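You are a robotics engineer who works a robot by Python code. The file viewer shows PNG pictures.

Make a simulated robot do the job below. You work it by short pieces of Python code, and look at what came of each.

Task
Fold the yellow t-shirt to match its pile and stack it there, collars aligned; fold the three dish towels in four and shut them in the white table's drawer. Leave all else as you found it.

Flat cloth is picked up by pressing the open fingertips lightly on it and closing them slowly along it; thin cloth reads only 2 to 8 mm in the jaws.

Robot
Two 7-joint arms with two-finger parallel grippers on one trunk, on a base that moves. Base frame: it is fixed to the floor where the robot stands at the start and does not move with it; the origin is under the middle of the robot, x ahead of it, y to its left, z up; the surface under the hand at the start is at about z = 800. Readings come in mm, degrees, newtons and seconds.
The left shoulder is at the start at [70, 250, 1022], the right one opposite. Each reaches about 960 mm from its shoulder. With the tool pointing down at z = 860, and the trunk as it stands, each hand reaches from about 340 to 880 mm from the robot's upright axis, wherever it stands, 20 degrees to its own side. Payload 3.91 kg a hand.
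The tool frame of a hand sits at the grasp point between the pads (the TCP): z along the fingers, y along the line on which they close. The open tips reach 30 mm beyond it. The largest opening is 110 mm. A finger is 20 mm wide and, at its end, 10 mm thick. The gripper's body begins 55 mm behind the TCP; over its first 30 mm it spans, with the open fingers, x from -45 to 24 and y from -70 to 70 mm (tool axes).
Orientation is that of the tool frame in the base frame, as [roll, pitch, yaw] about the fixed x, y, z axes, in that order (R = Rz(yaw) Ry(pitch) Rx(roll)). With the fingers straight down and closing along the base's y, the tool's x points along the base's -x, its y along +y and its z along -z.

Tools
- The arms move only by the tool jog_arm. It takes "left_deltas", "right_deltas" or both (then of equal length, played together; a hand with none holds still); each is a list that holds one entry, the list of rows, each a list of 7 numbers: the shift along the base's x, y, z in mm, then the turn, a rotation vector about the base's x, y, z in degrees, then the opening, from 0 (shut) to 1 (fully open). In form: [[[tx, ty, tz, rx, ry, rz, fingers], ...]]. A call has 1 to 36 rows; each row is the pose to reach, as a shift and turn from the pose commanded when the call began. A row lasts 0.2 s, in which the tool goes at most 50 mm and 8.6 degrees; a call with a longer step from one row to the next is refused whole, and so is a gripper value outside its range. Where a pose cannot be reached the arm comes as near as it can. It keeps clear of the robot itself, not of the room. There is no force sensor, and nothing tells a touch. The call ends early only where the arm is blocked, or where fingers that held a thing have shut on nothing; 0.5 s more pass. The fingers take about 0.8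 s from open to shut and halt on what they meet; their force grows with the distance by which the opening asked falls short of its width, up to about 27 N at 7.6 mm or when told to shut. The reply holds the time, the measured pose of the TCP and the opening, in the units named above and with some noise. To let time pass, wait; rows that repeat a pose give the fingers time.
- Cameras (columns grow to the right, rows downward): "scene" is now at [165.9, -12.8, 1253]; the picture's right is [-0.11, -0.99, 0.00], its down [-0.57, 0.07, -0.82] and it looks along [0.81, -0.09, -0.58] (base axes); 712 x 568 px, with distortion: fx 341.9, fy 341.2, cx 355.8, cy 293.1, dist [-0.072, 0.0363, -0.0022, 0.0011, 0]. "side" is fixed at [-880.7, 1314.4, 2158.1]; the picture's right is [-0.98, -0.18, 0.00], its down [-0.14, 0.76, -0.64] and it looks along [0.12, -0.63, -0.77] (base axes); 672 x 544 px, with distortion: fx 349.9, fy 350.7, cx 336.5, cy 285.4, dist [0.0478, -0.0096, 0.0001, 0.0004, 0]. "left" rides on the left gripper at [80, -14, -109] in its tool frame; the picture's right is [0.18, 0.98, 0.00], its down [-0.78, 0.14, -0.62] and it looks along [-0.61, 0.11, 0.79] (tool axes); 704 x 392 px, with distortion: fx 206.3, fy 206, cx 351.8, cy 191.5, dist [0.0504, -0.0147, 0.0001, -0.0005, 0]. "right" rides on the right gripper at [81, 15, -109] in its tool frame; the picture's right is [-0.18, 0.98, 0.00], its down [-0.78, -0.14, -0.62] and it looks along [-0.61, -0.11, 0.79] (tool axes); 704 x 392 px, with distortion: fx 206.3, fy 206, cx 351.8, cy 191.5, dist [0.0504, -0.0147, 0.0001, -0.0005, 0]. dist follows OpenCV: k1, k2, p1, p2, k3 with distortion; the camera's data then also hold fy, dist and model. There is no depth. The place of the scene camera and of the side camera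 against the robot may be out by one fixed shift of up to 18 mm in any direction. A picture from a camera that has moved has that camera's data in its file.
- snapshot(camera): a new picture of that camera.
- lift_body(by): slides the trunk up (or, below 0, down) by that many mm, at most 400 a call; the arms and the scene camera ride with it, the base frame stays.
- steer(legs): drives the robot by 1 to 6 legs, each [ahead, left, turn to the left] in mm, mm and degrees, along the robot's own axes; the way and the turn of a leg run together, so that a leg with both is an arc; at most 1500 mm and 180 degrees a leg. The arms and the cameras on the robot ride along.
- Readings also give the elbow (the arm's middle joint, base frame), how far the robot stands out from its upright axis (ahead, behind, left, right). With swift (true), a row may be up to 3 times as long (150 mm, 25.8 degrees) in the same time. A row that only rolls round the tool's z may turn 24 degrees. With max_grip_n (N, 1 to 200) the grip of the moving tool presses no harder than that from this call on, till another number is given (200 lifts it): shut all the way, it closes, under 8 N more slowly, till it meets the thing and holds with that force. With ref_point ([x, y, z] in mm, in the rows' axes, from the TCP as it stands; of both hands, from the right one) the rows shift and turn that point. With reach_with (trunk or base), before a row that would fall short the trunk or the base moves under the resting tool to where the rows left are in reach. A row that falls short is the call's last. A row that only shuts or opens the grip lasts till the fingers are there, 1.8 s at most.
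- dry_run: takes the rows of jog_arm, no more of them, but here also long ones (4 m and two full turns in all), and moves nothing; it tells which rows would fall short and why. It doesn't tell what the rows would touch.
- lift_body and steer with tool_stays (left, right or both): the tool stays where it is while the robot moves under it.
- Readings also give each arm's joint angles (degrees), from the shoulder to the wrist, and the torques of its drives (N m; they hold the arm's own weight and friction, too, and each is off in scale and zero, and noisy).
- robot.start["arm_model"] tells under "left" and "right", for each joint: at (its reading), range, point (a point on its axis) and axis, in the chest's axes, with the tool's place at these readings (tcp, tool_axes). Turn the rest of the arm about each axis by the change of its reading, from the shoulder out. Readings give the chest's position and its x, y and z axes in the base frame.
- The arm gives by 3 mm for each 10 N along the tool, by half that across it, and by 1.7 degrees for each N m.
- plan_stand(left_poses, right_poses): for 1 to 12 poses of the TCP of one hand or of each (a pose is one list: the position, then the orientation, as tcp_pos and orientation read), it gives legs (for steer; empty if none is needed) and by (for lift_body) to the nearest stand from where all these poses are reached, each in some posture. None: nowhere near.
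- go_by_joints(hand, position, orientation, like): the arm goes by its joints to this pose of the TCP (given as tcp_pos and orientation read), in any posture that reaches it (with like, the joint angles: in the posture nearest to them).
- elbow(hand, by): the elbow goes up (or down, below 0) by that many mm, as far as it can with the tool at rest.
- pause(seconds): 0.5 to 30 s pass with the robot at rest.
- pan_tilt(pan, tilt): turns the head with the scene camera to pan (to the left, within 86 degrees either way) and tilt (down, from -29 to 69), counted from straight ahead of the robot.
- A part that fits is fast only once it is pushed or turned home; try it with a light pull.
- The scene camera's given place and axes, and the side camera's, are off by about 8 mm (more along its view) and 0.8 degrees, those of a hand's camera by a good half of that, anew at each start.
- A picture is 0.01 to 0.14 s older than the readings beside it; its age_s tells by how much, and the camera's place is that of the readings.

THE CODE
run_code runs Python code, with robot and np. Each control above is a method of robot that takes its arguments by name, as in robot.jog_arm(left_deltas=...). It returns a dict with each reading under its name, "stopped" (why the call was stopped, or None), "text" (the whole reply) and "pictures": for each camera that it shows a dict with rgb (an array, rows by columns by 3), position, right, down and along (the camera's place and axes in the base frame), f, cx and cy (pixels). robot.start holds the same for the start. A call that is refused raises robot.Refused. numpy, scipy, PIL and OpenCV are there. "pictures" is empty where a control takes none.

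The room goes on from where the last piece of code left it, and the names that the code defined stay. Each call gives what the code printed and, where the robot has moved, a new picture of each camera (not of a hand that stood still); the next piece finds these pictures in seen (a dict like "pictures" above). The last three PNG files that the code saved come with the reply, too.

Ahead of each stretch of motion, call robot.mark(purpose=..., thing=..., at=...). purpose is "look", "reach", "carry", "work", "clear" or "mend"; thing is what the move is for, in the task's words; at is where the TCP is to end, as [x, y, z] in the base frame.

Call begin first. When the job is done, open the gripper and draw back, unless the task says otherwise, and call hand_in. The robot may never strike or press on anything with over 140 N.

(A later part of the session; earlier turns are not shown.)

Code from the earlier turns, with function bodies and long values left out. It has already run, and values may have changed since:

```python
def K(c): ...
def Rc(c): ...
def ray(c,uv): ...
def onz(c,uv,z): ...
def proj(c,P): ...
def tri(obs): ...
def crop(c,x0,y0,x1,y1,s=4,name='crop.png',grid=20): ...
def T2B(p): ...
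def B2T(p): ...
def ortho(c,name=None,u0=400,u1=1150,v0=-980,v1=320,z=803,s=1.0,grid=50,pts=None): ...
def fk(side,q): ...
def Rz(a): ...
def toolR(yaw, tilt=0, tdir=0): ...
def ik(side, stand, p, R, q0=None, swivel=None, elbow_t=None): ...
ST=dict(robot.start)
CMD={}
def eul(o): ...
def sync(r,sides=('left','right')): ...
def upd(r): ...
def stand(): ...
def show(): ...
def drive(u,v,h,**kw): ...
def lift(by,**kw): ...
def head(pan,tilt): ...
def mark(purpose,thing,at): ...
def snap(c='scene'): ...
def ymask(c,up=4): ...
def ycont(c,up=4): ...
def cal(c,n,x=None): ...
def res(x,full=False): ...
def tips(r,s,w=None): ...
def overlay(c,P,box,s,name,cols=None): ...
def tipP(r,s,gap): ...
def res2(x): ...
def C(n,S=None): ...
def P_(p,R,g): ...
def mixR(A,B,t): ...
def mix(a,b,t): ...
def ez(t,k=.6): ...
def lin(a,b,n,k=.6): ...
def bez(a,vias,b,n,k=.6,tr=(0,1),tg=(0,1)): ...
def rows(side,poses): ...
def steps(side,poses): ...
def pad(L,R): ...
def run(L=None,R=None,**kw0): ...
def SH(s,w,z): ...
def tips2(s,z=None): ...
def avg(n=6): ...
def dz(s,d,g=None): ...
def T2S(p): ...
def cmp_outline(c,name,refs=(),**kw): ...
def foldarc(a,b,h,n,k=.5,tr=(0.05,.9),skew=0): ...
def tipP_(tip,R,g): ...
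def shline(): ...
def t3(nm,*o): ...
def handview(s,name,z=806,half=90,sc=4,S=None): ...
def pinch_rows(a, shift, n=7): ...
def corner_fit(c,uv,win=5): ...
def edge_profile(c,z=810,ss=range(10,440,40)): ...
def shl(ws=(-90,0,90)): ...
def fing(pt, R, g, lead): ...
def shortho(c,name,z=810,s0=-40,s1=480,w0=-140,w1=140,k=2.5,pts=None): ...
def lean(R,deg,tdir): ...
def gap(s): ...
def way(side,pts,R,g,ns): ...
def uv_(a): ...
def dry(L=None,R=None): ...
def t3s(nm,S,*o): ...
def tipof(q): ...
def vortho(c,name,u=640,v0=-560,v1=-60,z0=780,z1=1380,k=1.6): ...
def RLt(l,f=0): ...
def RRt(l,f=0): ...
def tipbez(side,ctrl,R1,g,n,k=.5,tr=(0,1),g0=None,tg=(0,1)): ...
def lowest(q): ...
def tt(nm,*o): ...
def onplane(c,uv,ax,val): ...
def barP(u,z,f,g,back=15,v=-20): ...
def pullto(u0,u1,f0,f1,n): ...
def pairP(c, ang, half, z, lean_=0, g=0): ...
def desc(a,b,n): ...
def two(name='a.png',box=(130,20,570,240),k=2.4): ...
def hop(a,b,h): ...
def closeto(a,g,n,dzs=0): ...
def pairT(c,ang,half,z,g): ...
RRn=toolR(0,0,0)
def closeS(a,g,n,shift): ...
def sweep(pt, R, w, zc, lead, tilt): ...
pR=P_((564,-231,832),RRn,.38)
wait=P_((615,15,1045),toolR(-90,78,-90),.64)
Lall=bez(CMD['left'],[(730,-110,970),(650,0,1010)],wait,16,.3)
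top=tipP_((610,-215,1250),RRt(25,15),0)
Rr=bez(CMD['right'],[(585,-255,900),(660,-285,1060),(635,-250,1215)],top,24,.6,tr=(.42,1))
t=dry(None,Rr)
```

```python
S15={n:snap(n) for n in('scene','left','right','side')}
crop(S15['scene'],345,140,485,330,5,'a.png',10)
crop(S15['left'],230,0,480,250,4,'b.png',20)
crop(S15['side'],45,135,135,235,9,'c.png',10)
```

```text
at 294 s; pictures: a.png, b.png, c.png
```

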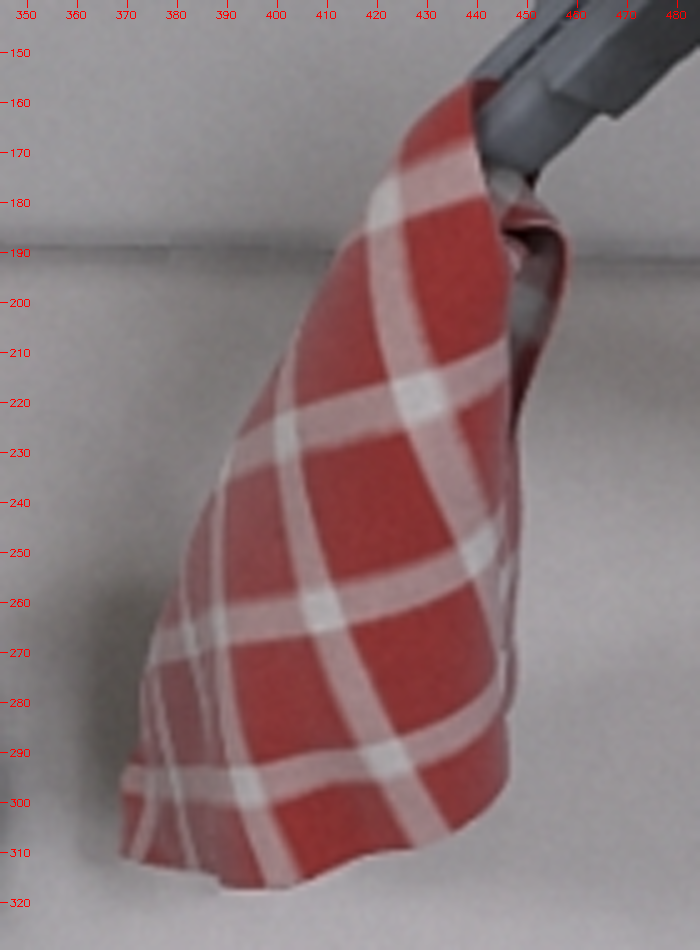

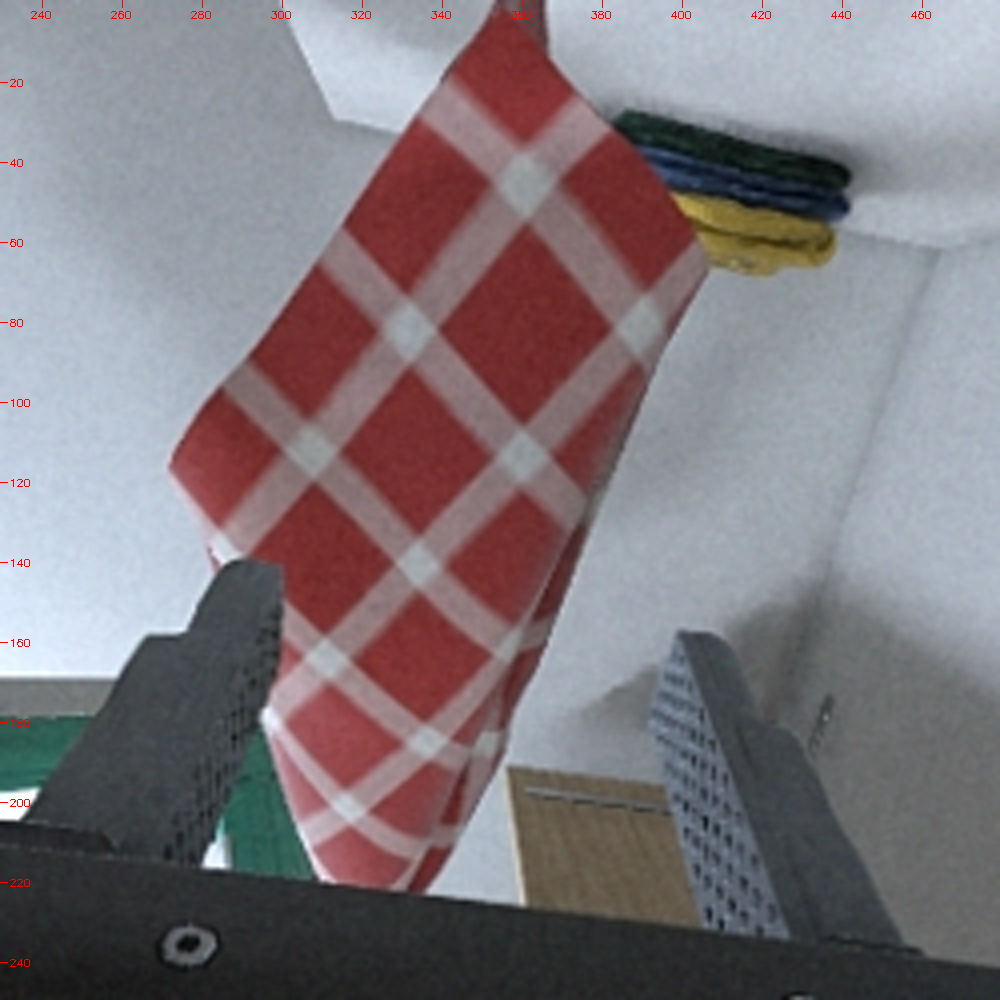

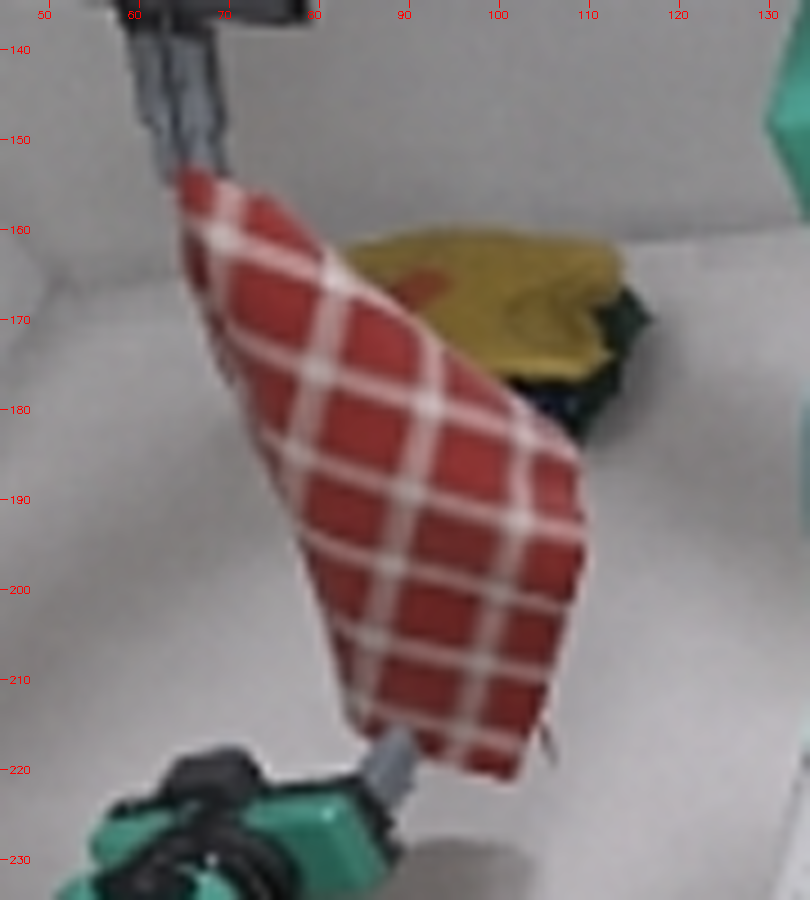

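```python
a=CMD['right'];n=20;Rr=[]
p0=tipof(a);p1=np.array([600,-195,1240.])
for i in range(n):
    t=ez((i+1)/n,.4)
    R=Rz(135*t)@RRt(25*(1-t),15*(1-t))
    Rr.append(tipP_(p0+(p1-p0)*t,R,0))
t=dry(None,Rr);print(t)
if 'every row' in t:
    mark('mend','red dish towel: turn its loose corners to the left hand',Rr[-1]['p'])
    run(None,Rr);r=robot.pause(seconds=1.0);upd(r);show()
    S16={n:snap(n) for n in('scene','left','right','side')}
    crop(S16['scene'],345,140,485,330,5,'a.png',10)
    crop(S16['left'],230,0,480,250,4,'b.png',20)
    crop(S16['side'],45,135,135,235,9,'c.png',10)
```

```text
right rows 20 maxstep [2.6 8.1]
every row is in reach
every row is in reach
t 300.3 stopped None stand [  82.9 -101.1    0.3 1295.7] out [610.0, 290.0, 610.0, 510.0]
  left tcp [ 614.8   14.7 1045.3] cmd [ 615.   15. 1045.] w 70.2 elb [ 316.  421. 1049.] q [ 30.  45. -41. 105. 122. -54. -71.] tq [16.4  7.8 11.   5.6  0.6  0.1  0.1]
  right tcp [ 599.4 -194.3 1270.1] cmd [ 600. -195. 1270.] w 2.3 elb [ 497. -545. 1387.] q [ 105.   32.  -82.  106.  106. -101. -148.] tq [19.8 -2.8 11.4 -2.5  0.2 -0.3 -0.2]
at 300 s; pictures: scene, right, side, a.png, b.png, c.png
```

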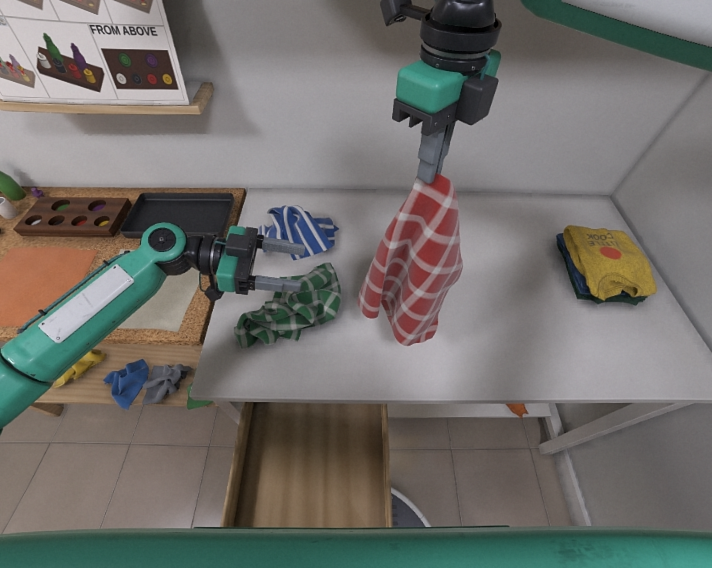

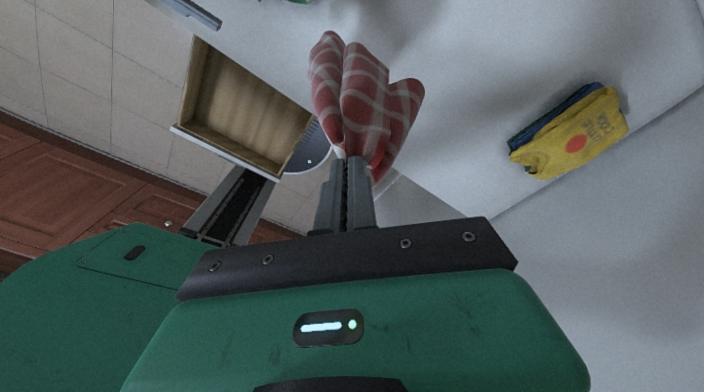

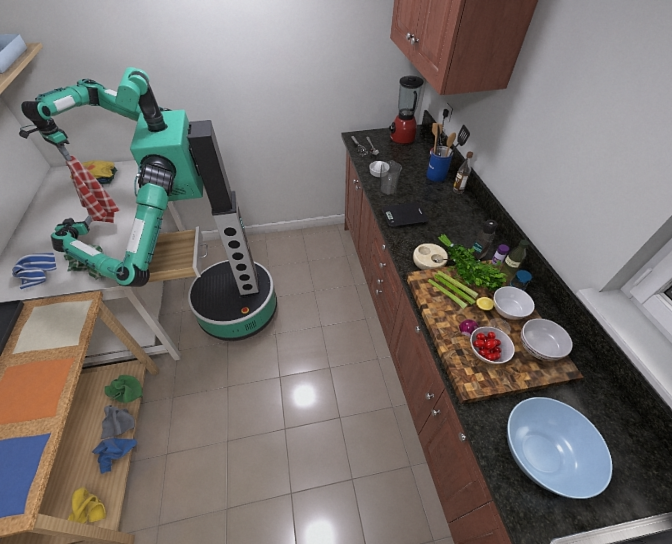

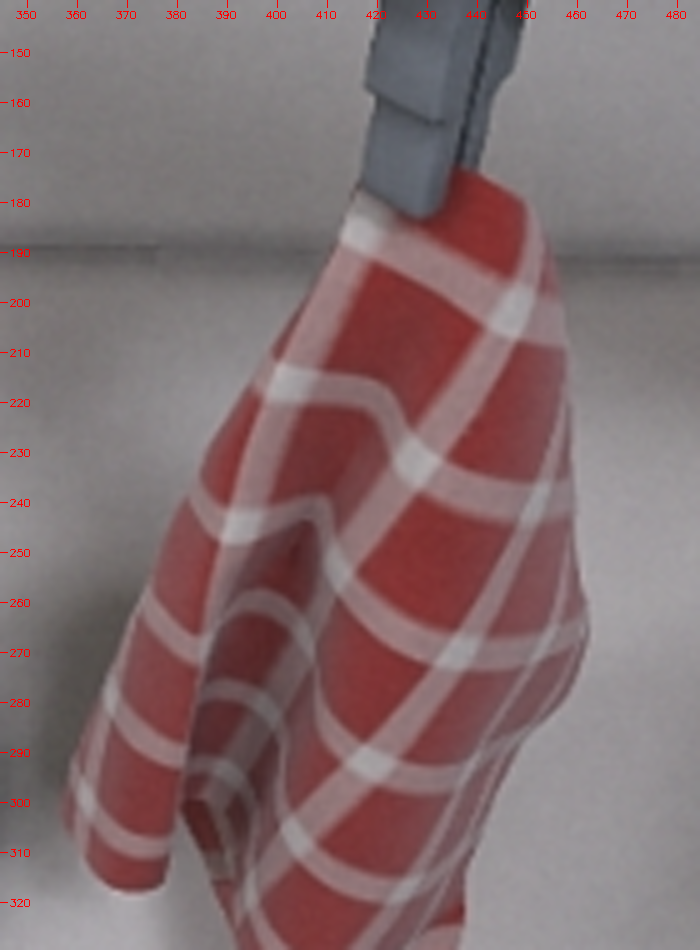

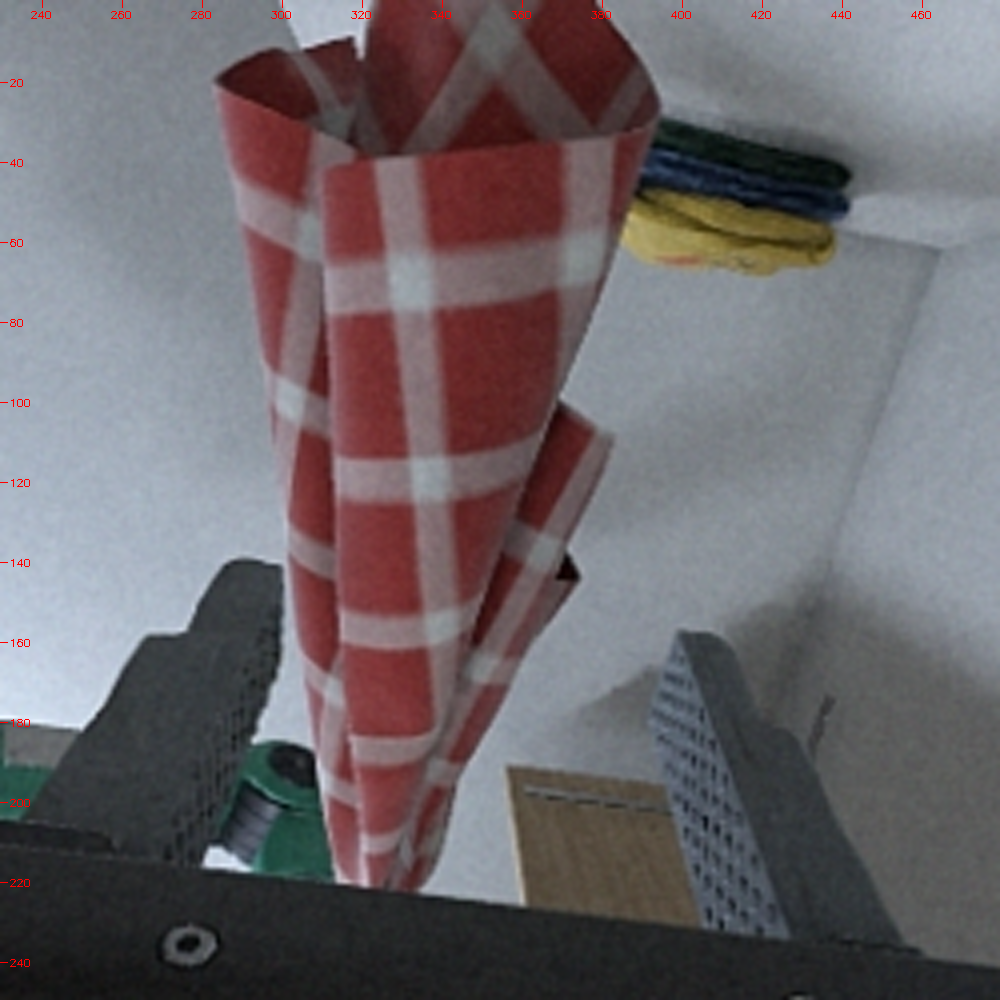

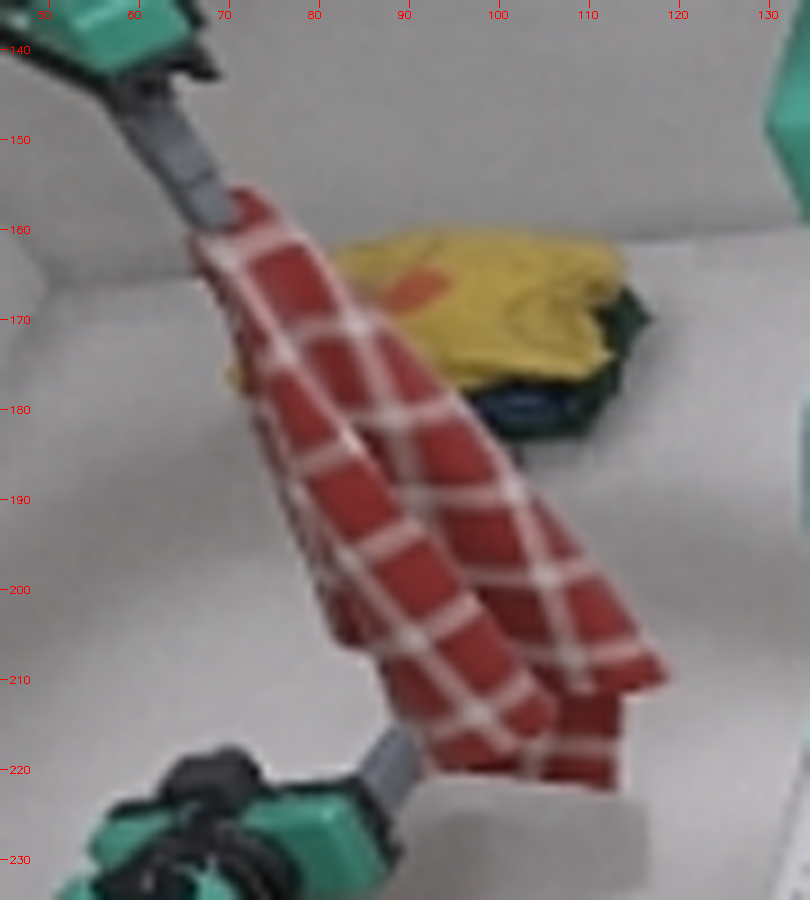

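```python
p=S16['right'];im=np.clip(p['rgb'].astype(float)/255,0,1)**.7*255
crop(dict(rgb=im.astype(np.uint8)),290,20,440,200,6,'a.png',10)
crop(S16['left'],340,70,420,200,8,'b.png',10)
crop(S16['scene'],345,240,485,360,7,'c.png',10)
cl=C('left',S16);print(B2T(cl['position']),B2T(C('right',S16)['position']))
for uv in[(382,108),(374,143),(310,42),(394,30),(284,20)]:
    print(uv,[onplane(cl,uv,1,v).round(0) for v in(-120,-160,-200,-240,-280)])
```

```text
[603.4 139.7 987.9] [ 674.9 -145.8 1383. ]
(382, 108) [array([ 653., -120., 1004.]), array([ 660., -160., 1006.]), array([ 668., -200., 1009.]), array([ 676., -240., 1011.]), array([ 683., -280., 1014.])]
(374, 143) [array([ 653., -120., 1045.]), array([ 660., -160., 1054.]), array([ 668., -200., 1063.]), array([ 675., -240., 1072.]), array([ 683., -280., 1081.])]
(310, 42) [array([ 566., -120.,  957.]), array([ 560., -160.,  952.]), array([ 554., -200.,  947.]), array([ 548., -240.,  943.]), array([ 543., -280.,  938.])]
(394, 30) [array([ 647., -120.,  932.]), array([ 654., -160.,  924.]), array([ 661., -200.,  915.]), array([ 667., -240.,  907.]), array([ 674., -280.,  898.])]
(284, 20) [array([ 540., -120.,  945.]), array([ 530., -160.,  938.]), array([ 521., -200.,  931.]), array([ 511., -240.,  925.]), array([ 501., -280.,  918.])]
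at 300 s; pictures: a.png, b.png, c.png
```

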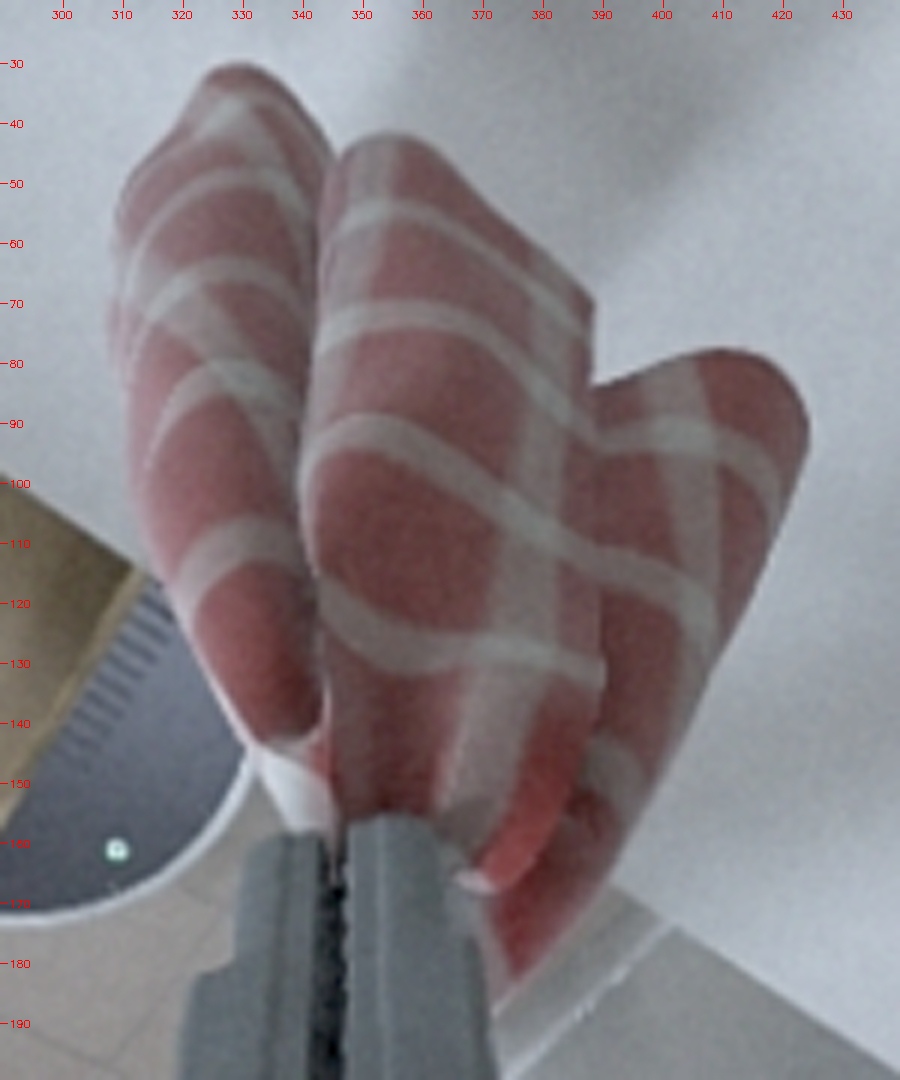

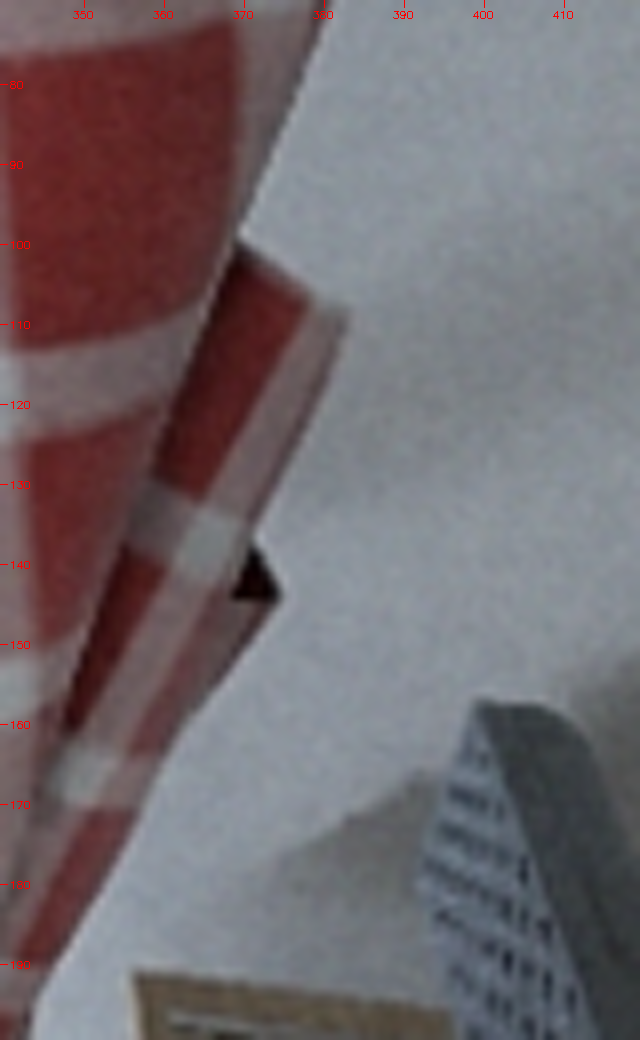

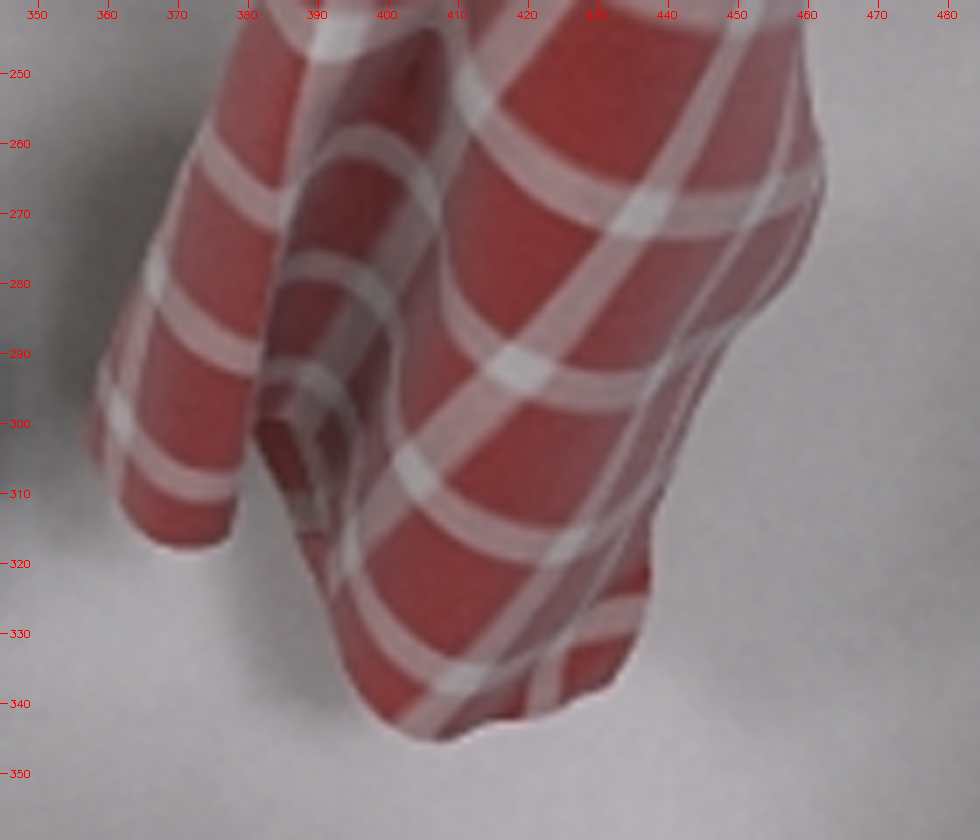

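```python
a=CMD['right'];n=18;Rr=[]
for i in range(n):
    t=ez((i+1)/n,.6)
    Rr.append(P_(a['p'],Rz(-190*t)@a['R'],0))
t=dry(None,Rr);print(t)
if 'every row' in t:
    mark('mend','red dish towel: turn its loose corners to the left hand',Rr[-1]['p'])
    run(None,Rr);r=robot.pause(seconds=1.0);upd(r);show()
    S17={n:snap(n) for n in('scene','left','right','side')}
    crop(S17['scene'],345,160,485,350,5,'a.png',10)
    crop(S17['left'],230,0,480,250,4,'b.png',20)
    crop(S17['side'],45,135,135,235,9,'c.png',10)
```

```text
right rows 18 maxstep [ 0.  13.7]
right hand would fall short: row 17, 18 (row 17: joint 6, 7 at its end (1 is at the shoulder); short by 1.0 mm and 148.0 degrees; another posture of the arm reaches the last pose; with reach_with the robot looks for a place from which the rows are in reach)
right hand would fall short: row 17, 18 (row 17: joint 6, 7 at its end (1 is at the shoulder); short by 1.0 mm and 148.0 degrees; another posture of the arm reaches the last pose; with reach_with the robot looks for a place from which the rows are in reach)
at 300 s; pictures: scene, side
```

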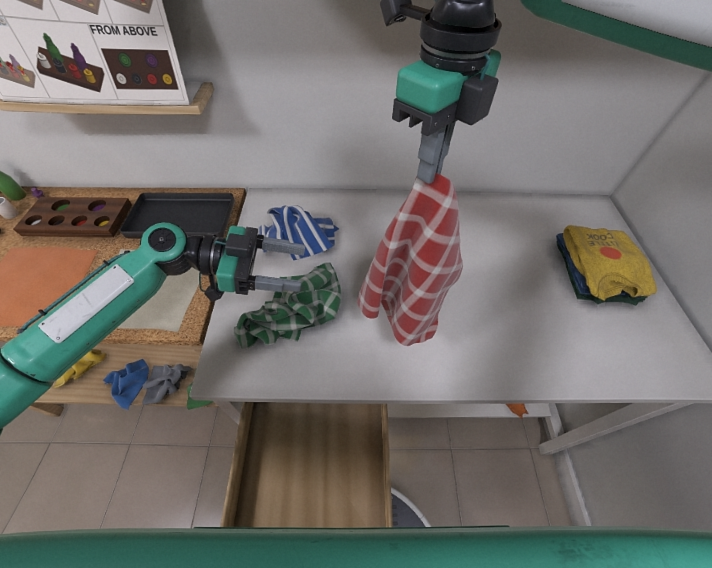

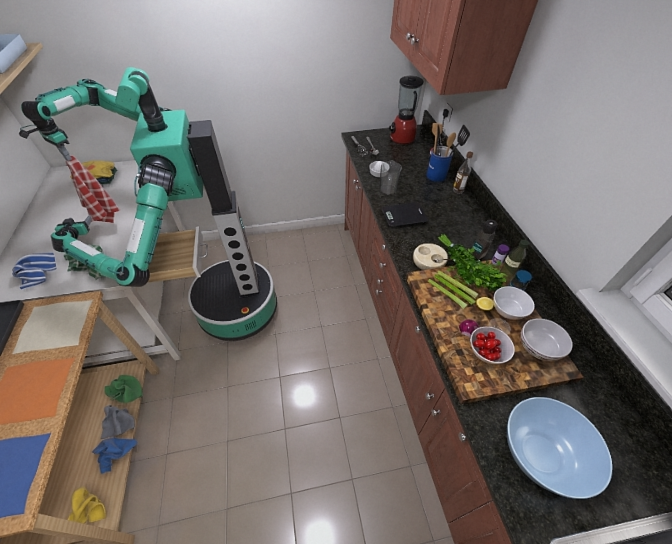

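```python
a=CMD['right'];n=17;Rr=[]
for i in range(n):
    t=ez((i+1)/n,.6)
    Rr.append(P_(a['p'],Rz(-178*t)@a['R'],0))
t=dry(None,Rr);print(t)
if 'every row' in t:
    mark('mend','red dish towel: turn its loose corners to the left hand',Rr[-1]['p'])
    run(None,Rr);r=robot.pause(seconds=1.0);upd(r);show()
    S17={n:snap(n) for n in('scene','left','right','side')}
    crop(S17['scene'],345,160,485,350,5,'a.png',10)
    crop(S17['left'],230,0,480,250,4,'b.png',20)
    crop(S17['side'],45,135,135,235,9,'c.png',10)
```

```text
right rows 17 maxstep [ 0.  13.6]
every row is in reach
every row is in reach
t 305.5 stopped None stand [  82.9 -101.1    0.3 1295. ] out [580.0, 290.0, 610.0, 510.0]
  left tcp [ 615.    14.6 1045.2] cmd [ 615.   15. 1045.] w 70.2 elb [ 316.  421. 1048.] q [ 30.  45. -41. 105. 122. -54. -71.] tq [16.5  7.8 11.   5.5  0.6  0.1  0.1]
  right tcp [ 599.6 -194.  1270.3] cmd [ 600. -195. 1270.] w 2.3 elb [ 464. -542. 1469.] q [ 120.   31. -101.  106.  116.  -88.   25.] tq [18.6 -3.  11.3 -5.1  0.2 -0.2 -0.1]
at 306 s; pictures: scene, right, side, a.png, b.png, c.png
```

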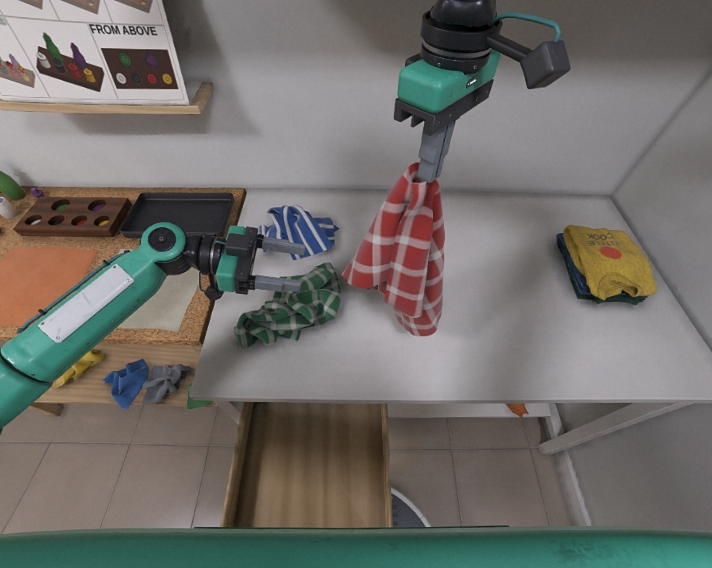

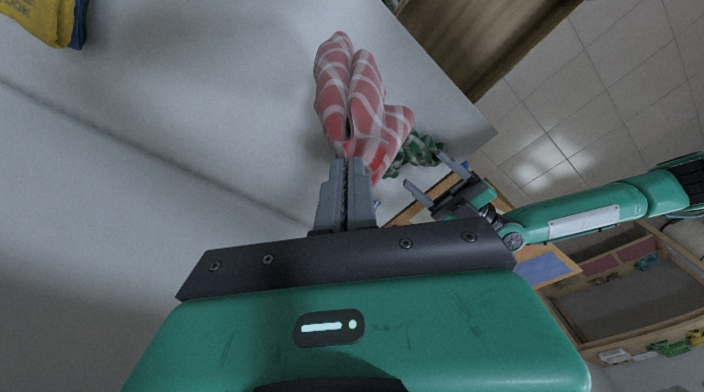

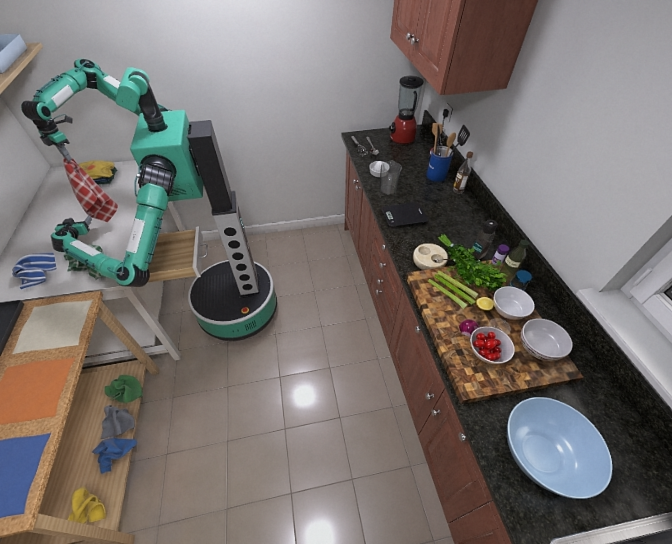

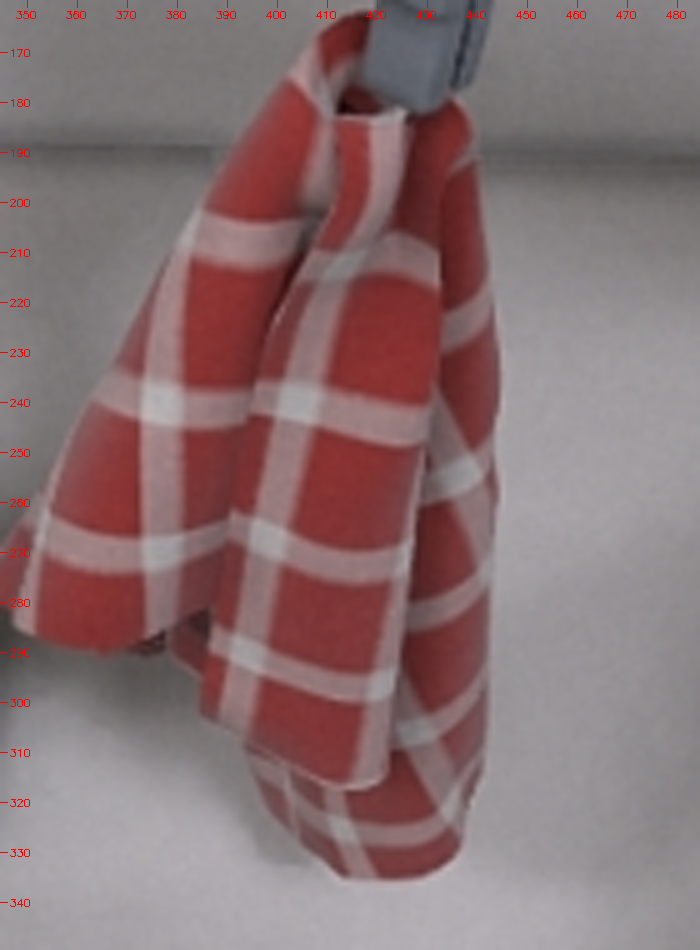

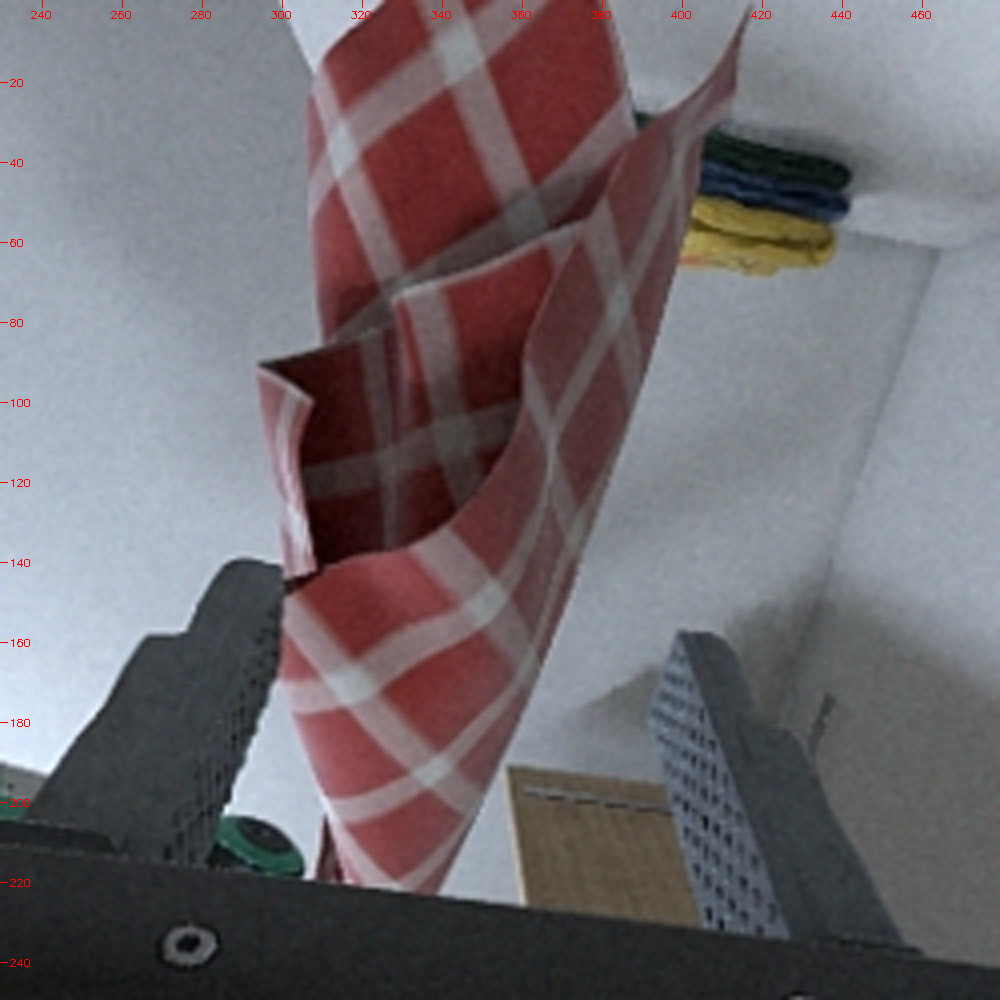

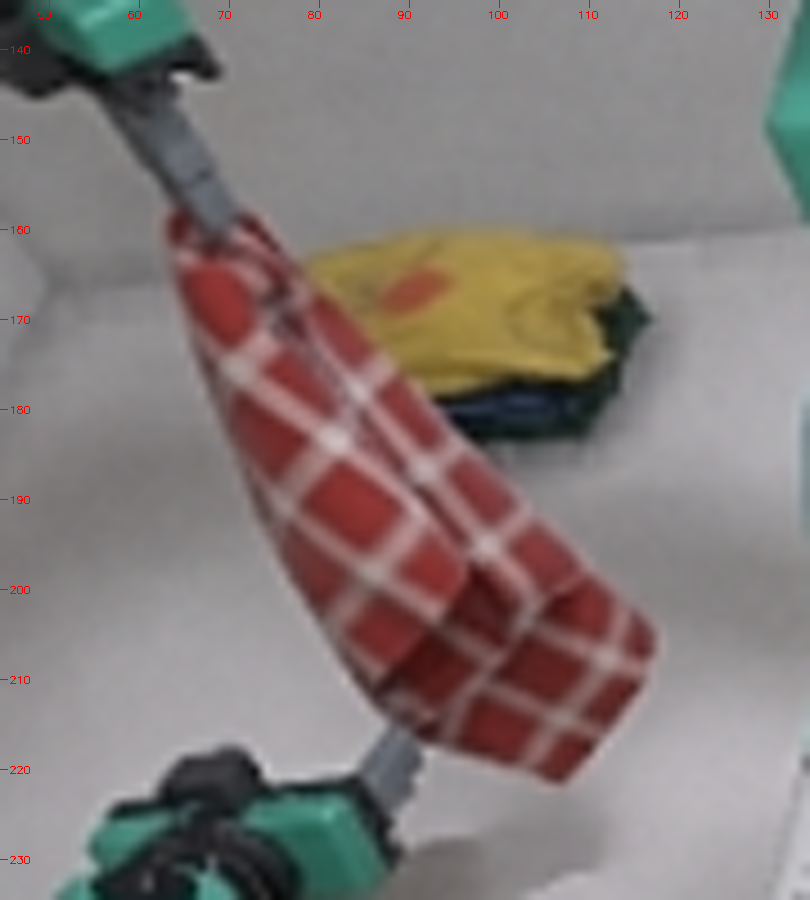

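```python
cB=t3s('corner',S17,('scene',(385,302)),('left',(308,99.5)))
t3s('corner3',S17,('scene',(385,302)),('left',(308,99.5)),('side',(103.5,204)))
t3s('stripe1 bottom',S17,('scene',(392,307)),('left',(303,96)))
t3s('lobe',S17,('scene',(413,317)),('left',(294,91)))
t3s('edge stripe1',S17,('scene',(387,288)),('left',(305,121)))
t3s('edge stripe2',S17,('scene',(390.5,265)),('left',(308,143)))
t3s('T stripe bottom',S17,('scene',(377,286)),('left',(301,149)))
t3s('T stripe2 bottom',S17,('scene',(349,285)),('left',(337,134)))
crop(S17['left'],280,70,350,170,10,'b.png',10)
crop(S17['scene'],360,250,440,330,10,'a.png',10)
```

```text
corner [ 561.4 -153.1 1011.5] [1.  1.5]
corner3 [ 558.6 -154.9 1011.7] [1.2 3.4 1.1]
stripe1 bottom [ 552.8 -164.9 1009.4] [1.2 1.7]
lobe [ 534.  -199.5 1007.7] [1.3 1.7]
edge stripe1 [ 563.4 -153.8 1041.3] [2.  2.7]
edge stripe2 [ 574.4 -157.7 1076.2] [6.7 7.8]
T stripe bottom [ 556.8 -135.  1069.7] [3.1 3.8]
T stripe2 bottom [ 596.1  -89.6 1028.9] [ 6.3 10.6]
at 306 s; pictures: b.png, a.png
```

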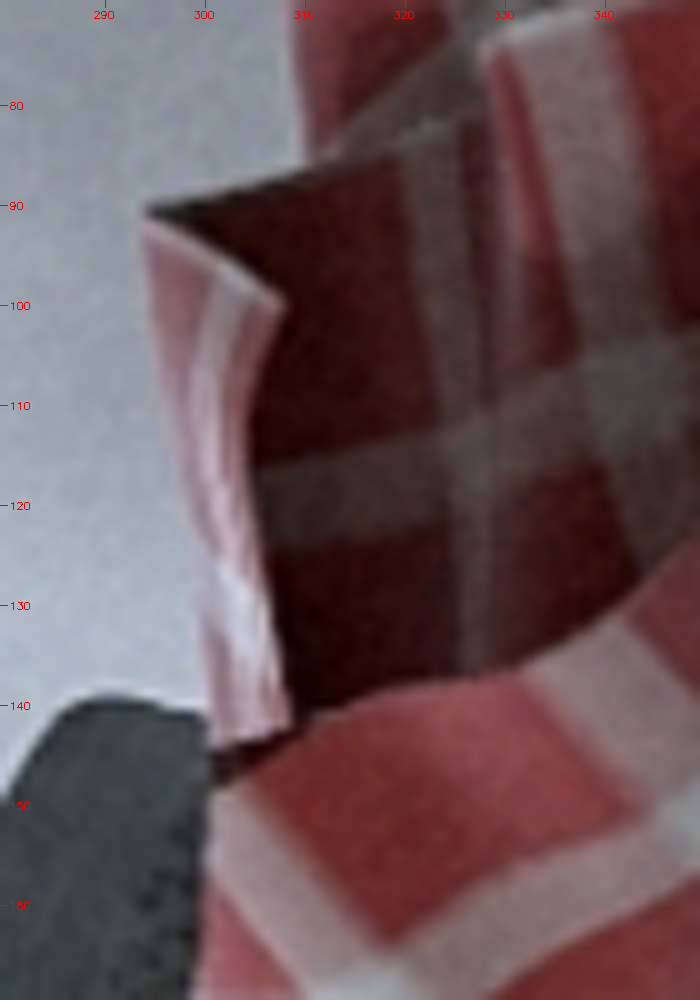

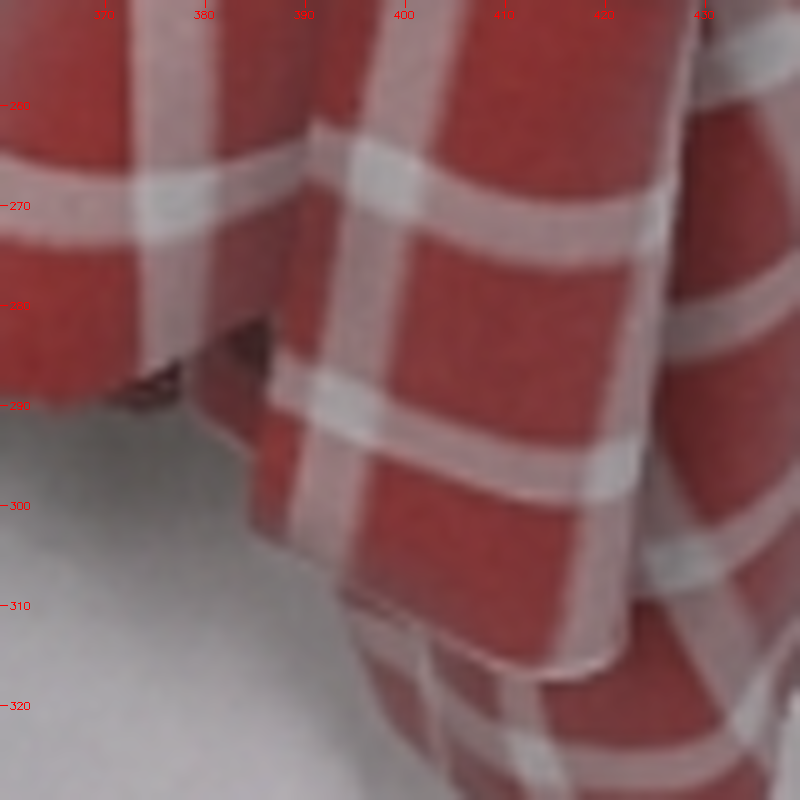

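```python
Rc1=toolR(-88,133,-88);d=Rc1[:,2];print(d,Rc1[:,0])
tgt=np.array([559,-153,1081.])
pre=P_(tgt-52*d,Rc1,.5)
L=bez(CMD['left'],[(575,-20,1020)],pre,12,.5,tr=(0,.85))
Rr=lin(CMD['right'],dz('right',70),7,.7)
t=dry(L,Rr);print(t)
if 'every row' in t:
    mark('mend','red dish towel: take a corner with the left hand',tgt)
    run(L,Rr);show()
    S18={n:snap(n) for n in('scene','left','right','side')}
    crop(S18['scene'],300,130,470,340,5,'a.png',10)
    crop(S18['left'],230,0,480,250,4,'b.png',20)
```

```text
[ 0.  -0.7  0.7] [ 0.  -0.7 -0.7]
left rows 12 maxstep [15.8  6.2]
right rows 12 maxstep [13.4  0. ]
every row is in reach
every row is in reach
t 310.2 stopped None stand [  82.9 -101.1    0.3 1295.3] out [570.0, 290.0, 350.0, 510.0]
  left tcp [ 557.3 -114.4 1045.9] cmd [ 557.7 -115.  1045.5] w 54.2 elb [214. 181. 901.] q [   6.    6.  -25.   93.  143.  -66. -105.] tq [11.1 -2.9  4.1  9.1  0.5 -0.3  0.1]
  right tcp [ 600.  -195.7 1339.8] cmd [ 600. -195. 1340.] w 2.3 elb [ 452. -535. 1496.] q [125.  30. -98. 101. 121. -94.  23.] tq [17.7 -3.8 10.8 -5.6  0.1 -0.2 -0.1]
at 310 s; pictures: scene, right, left, side, a.png, b.png
```

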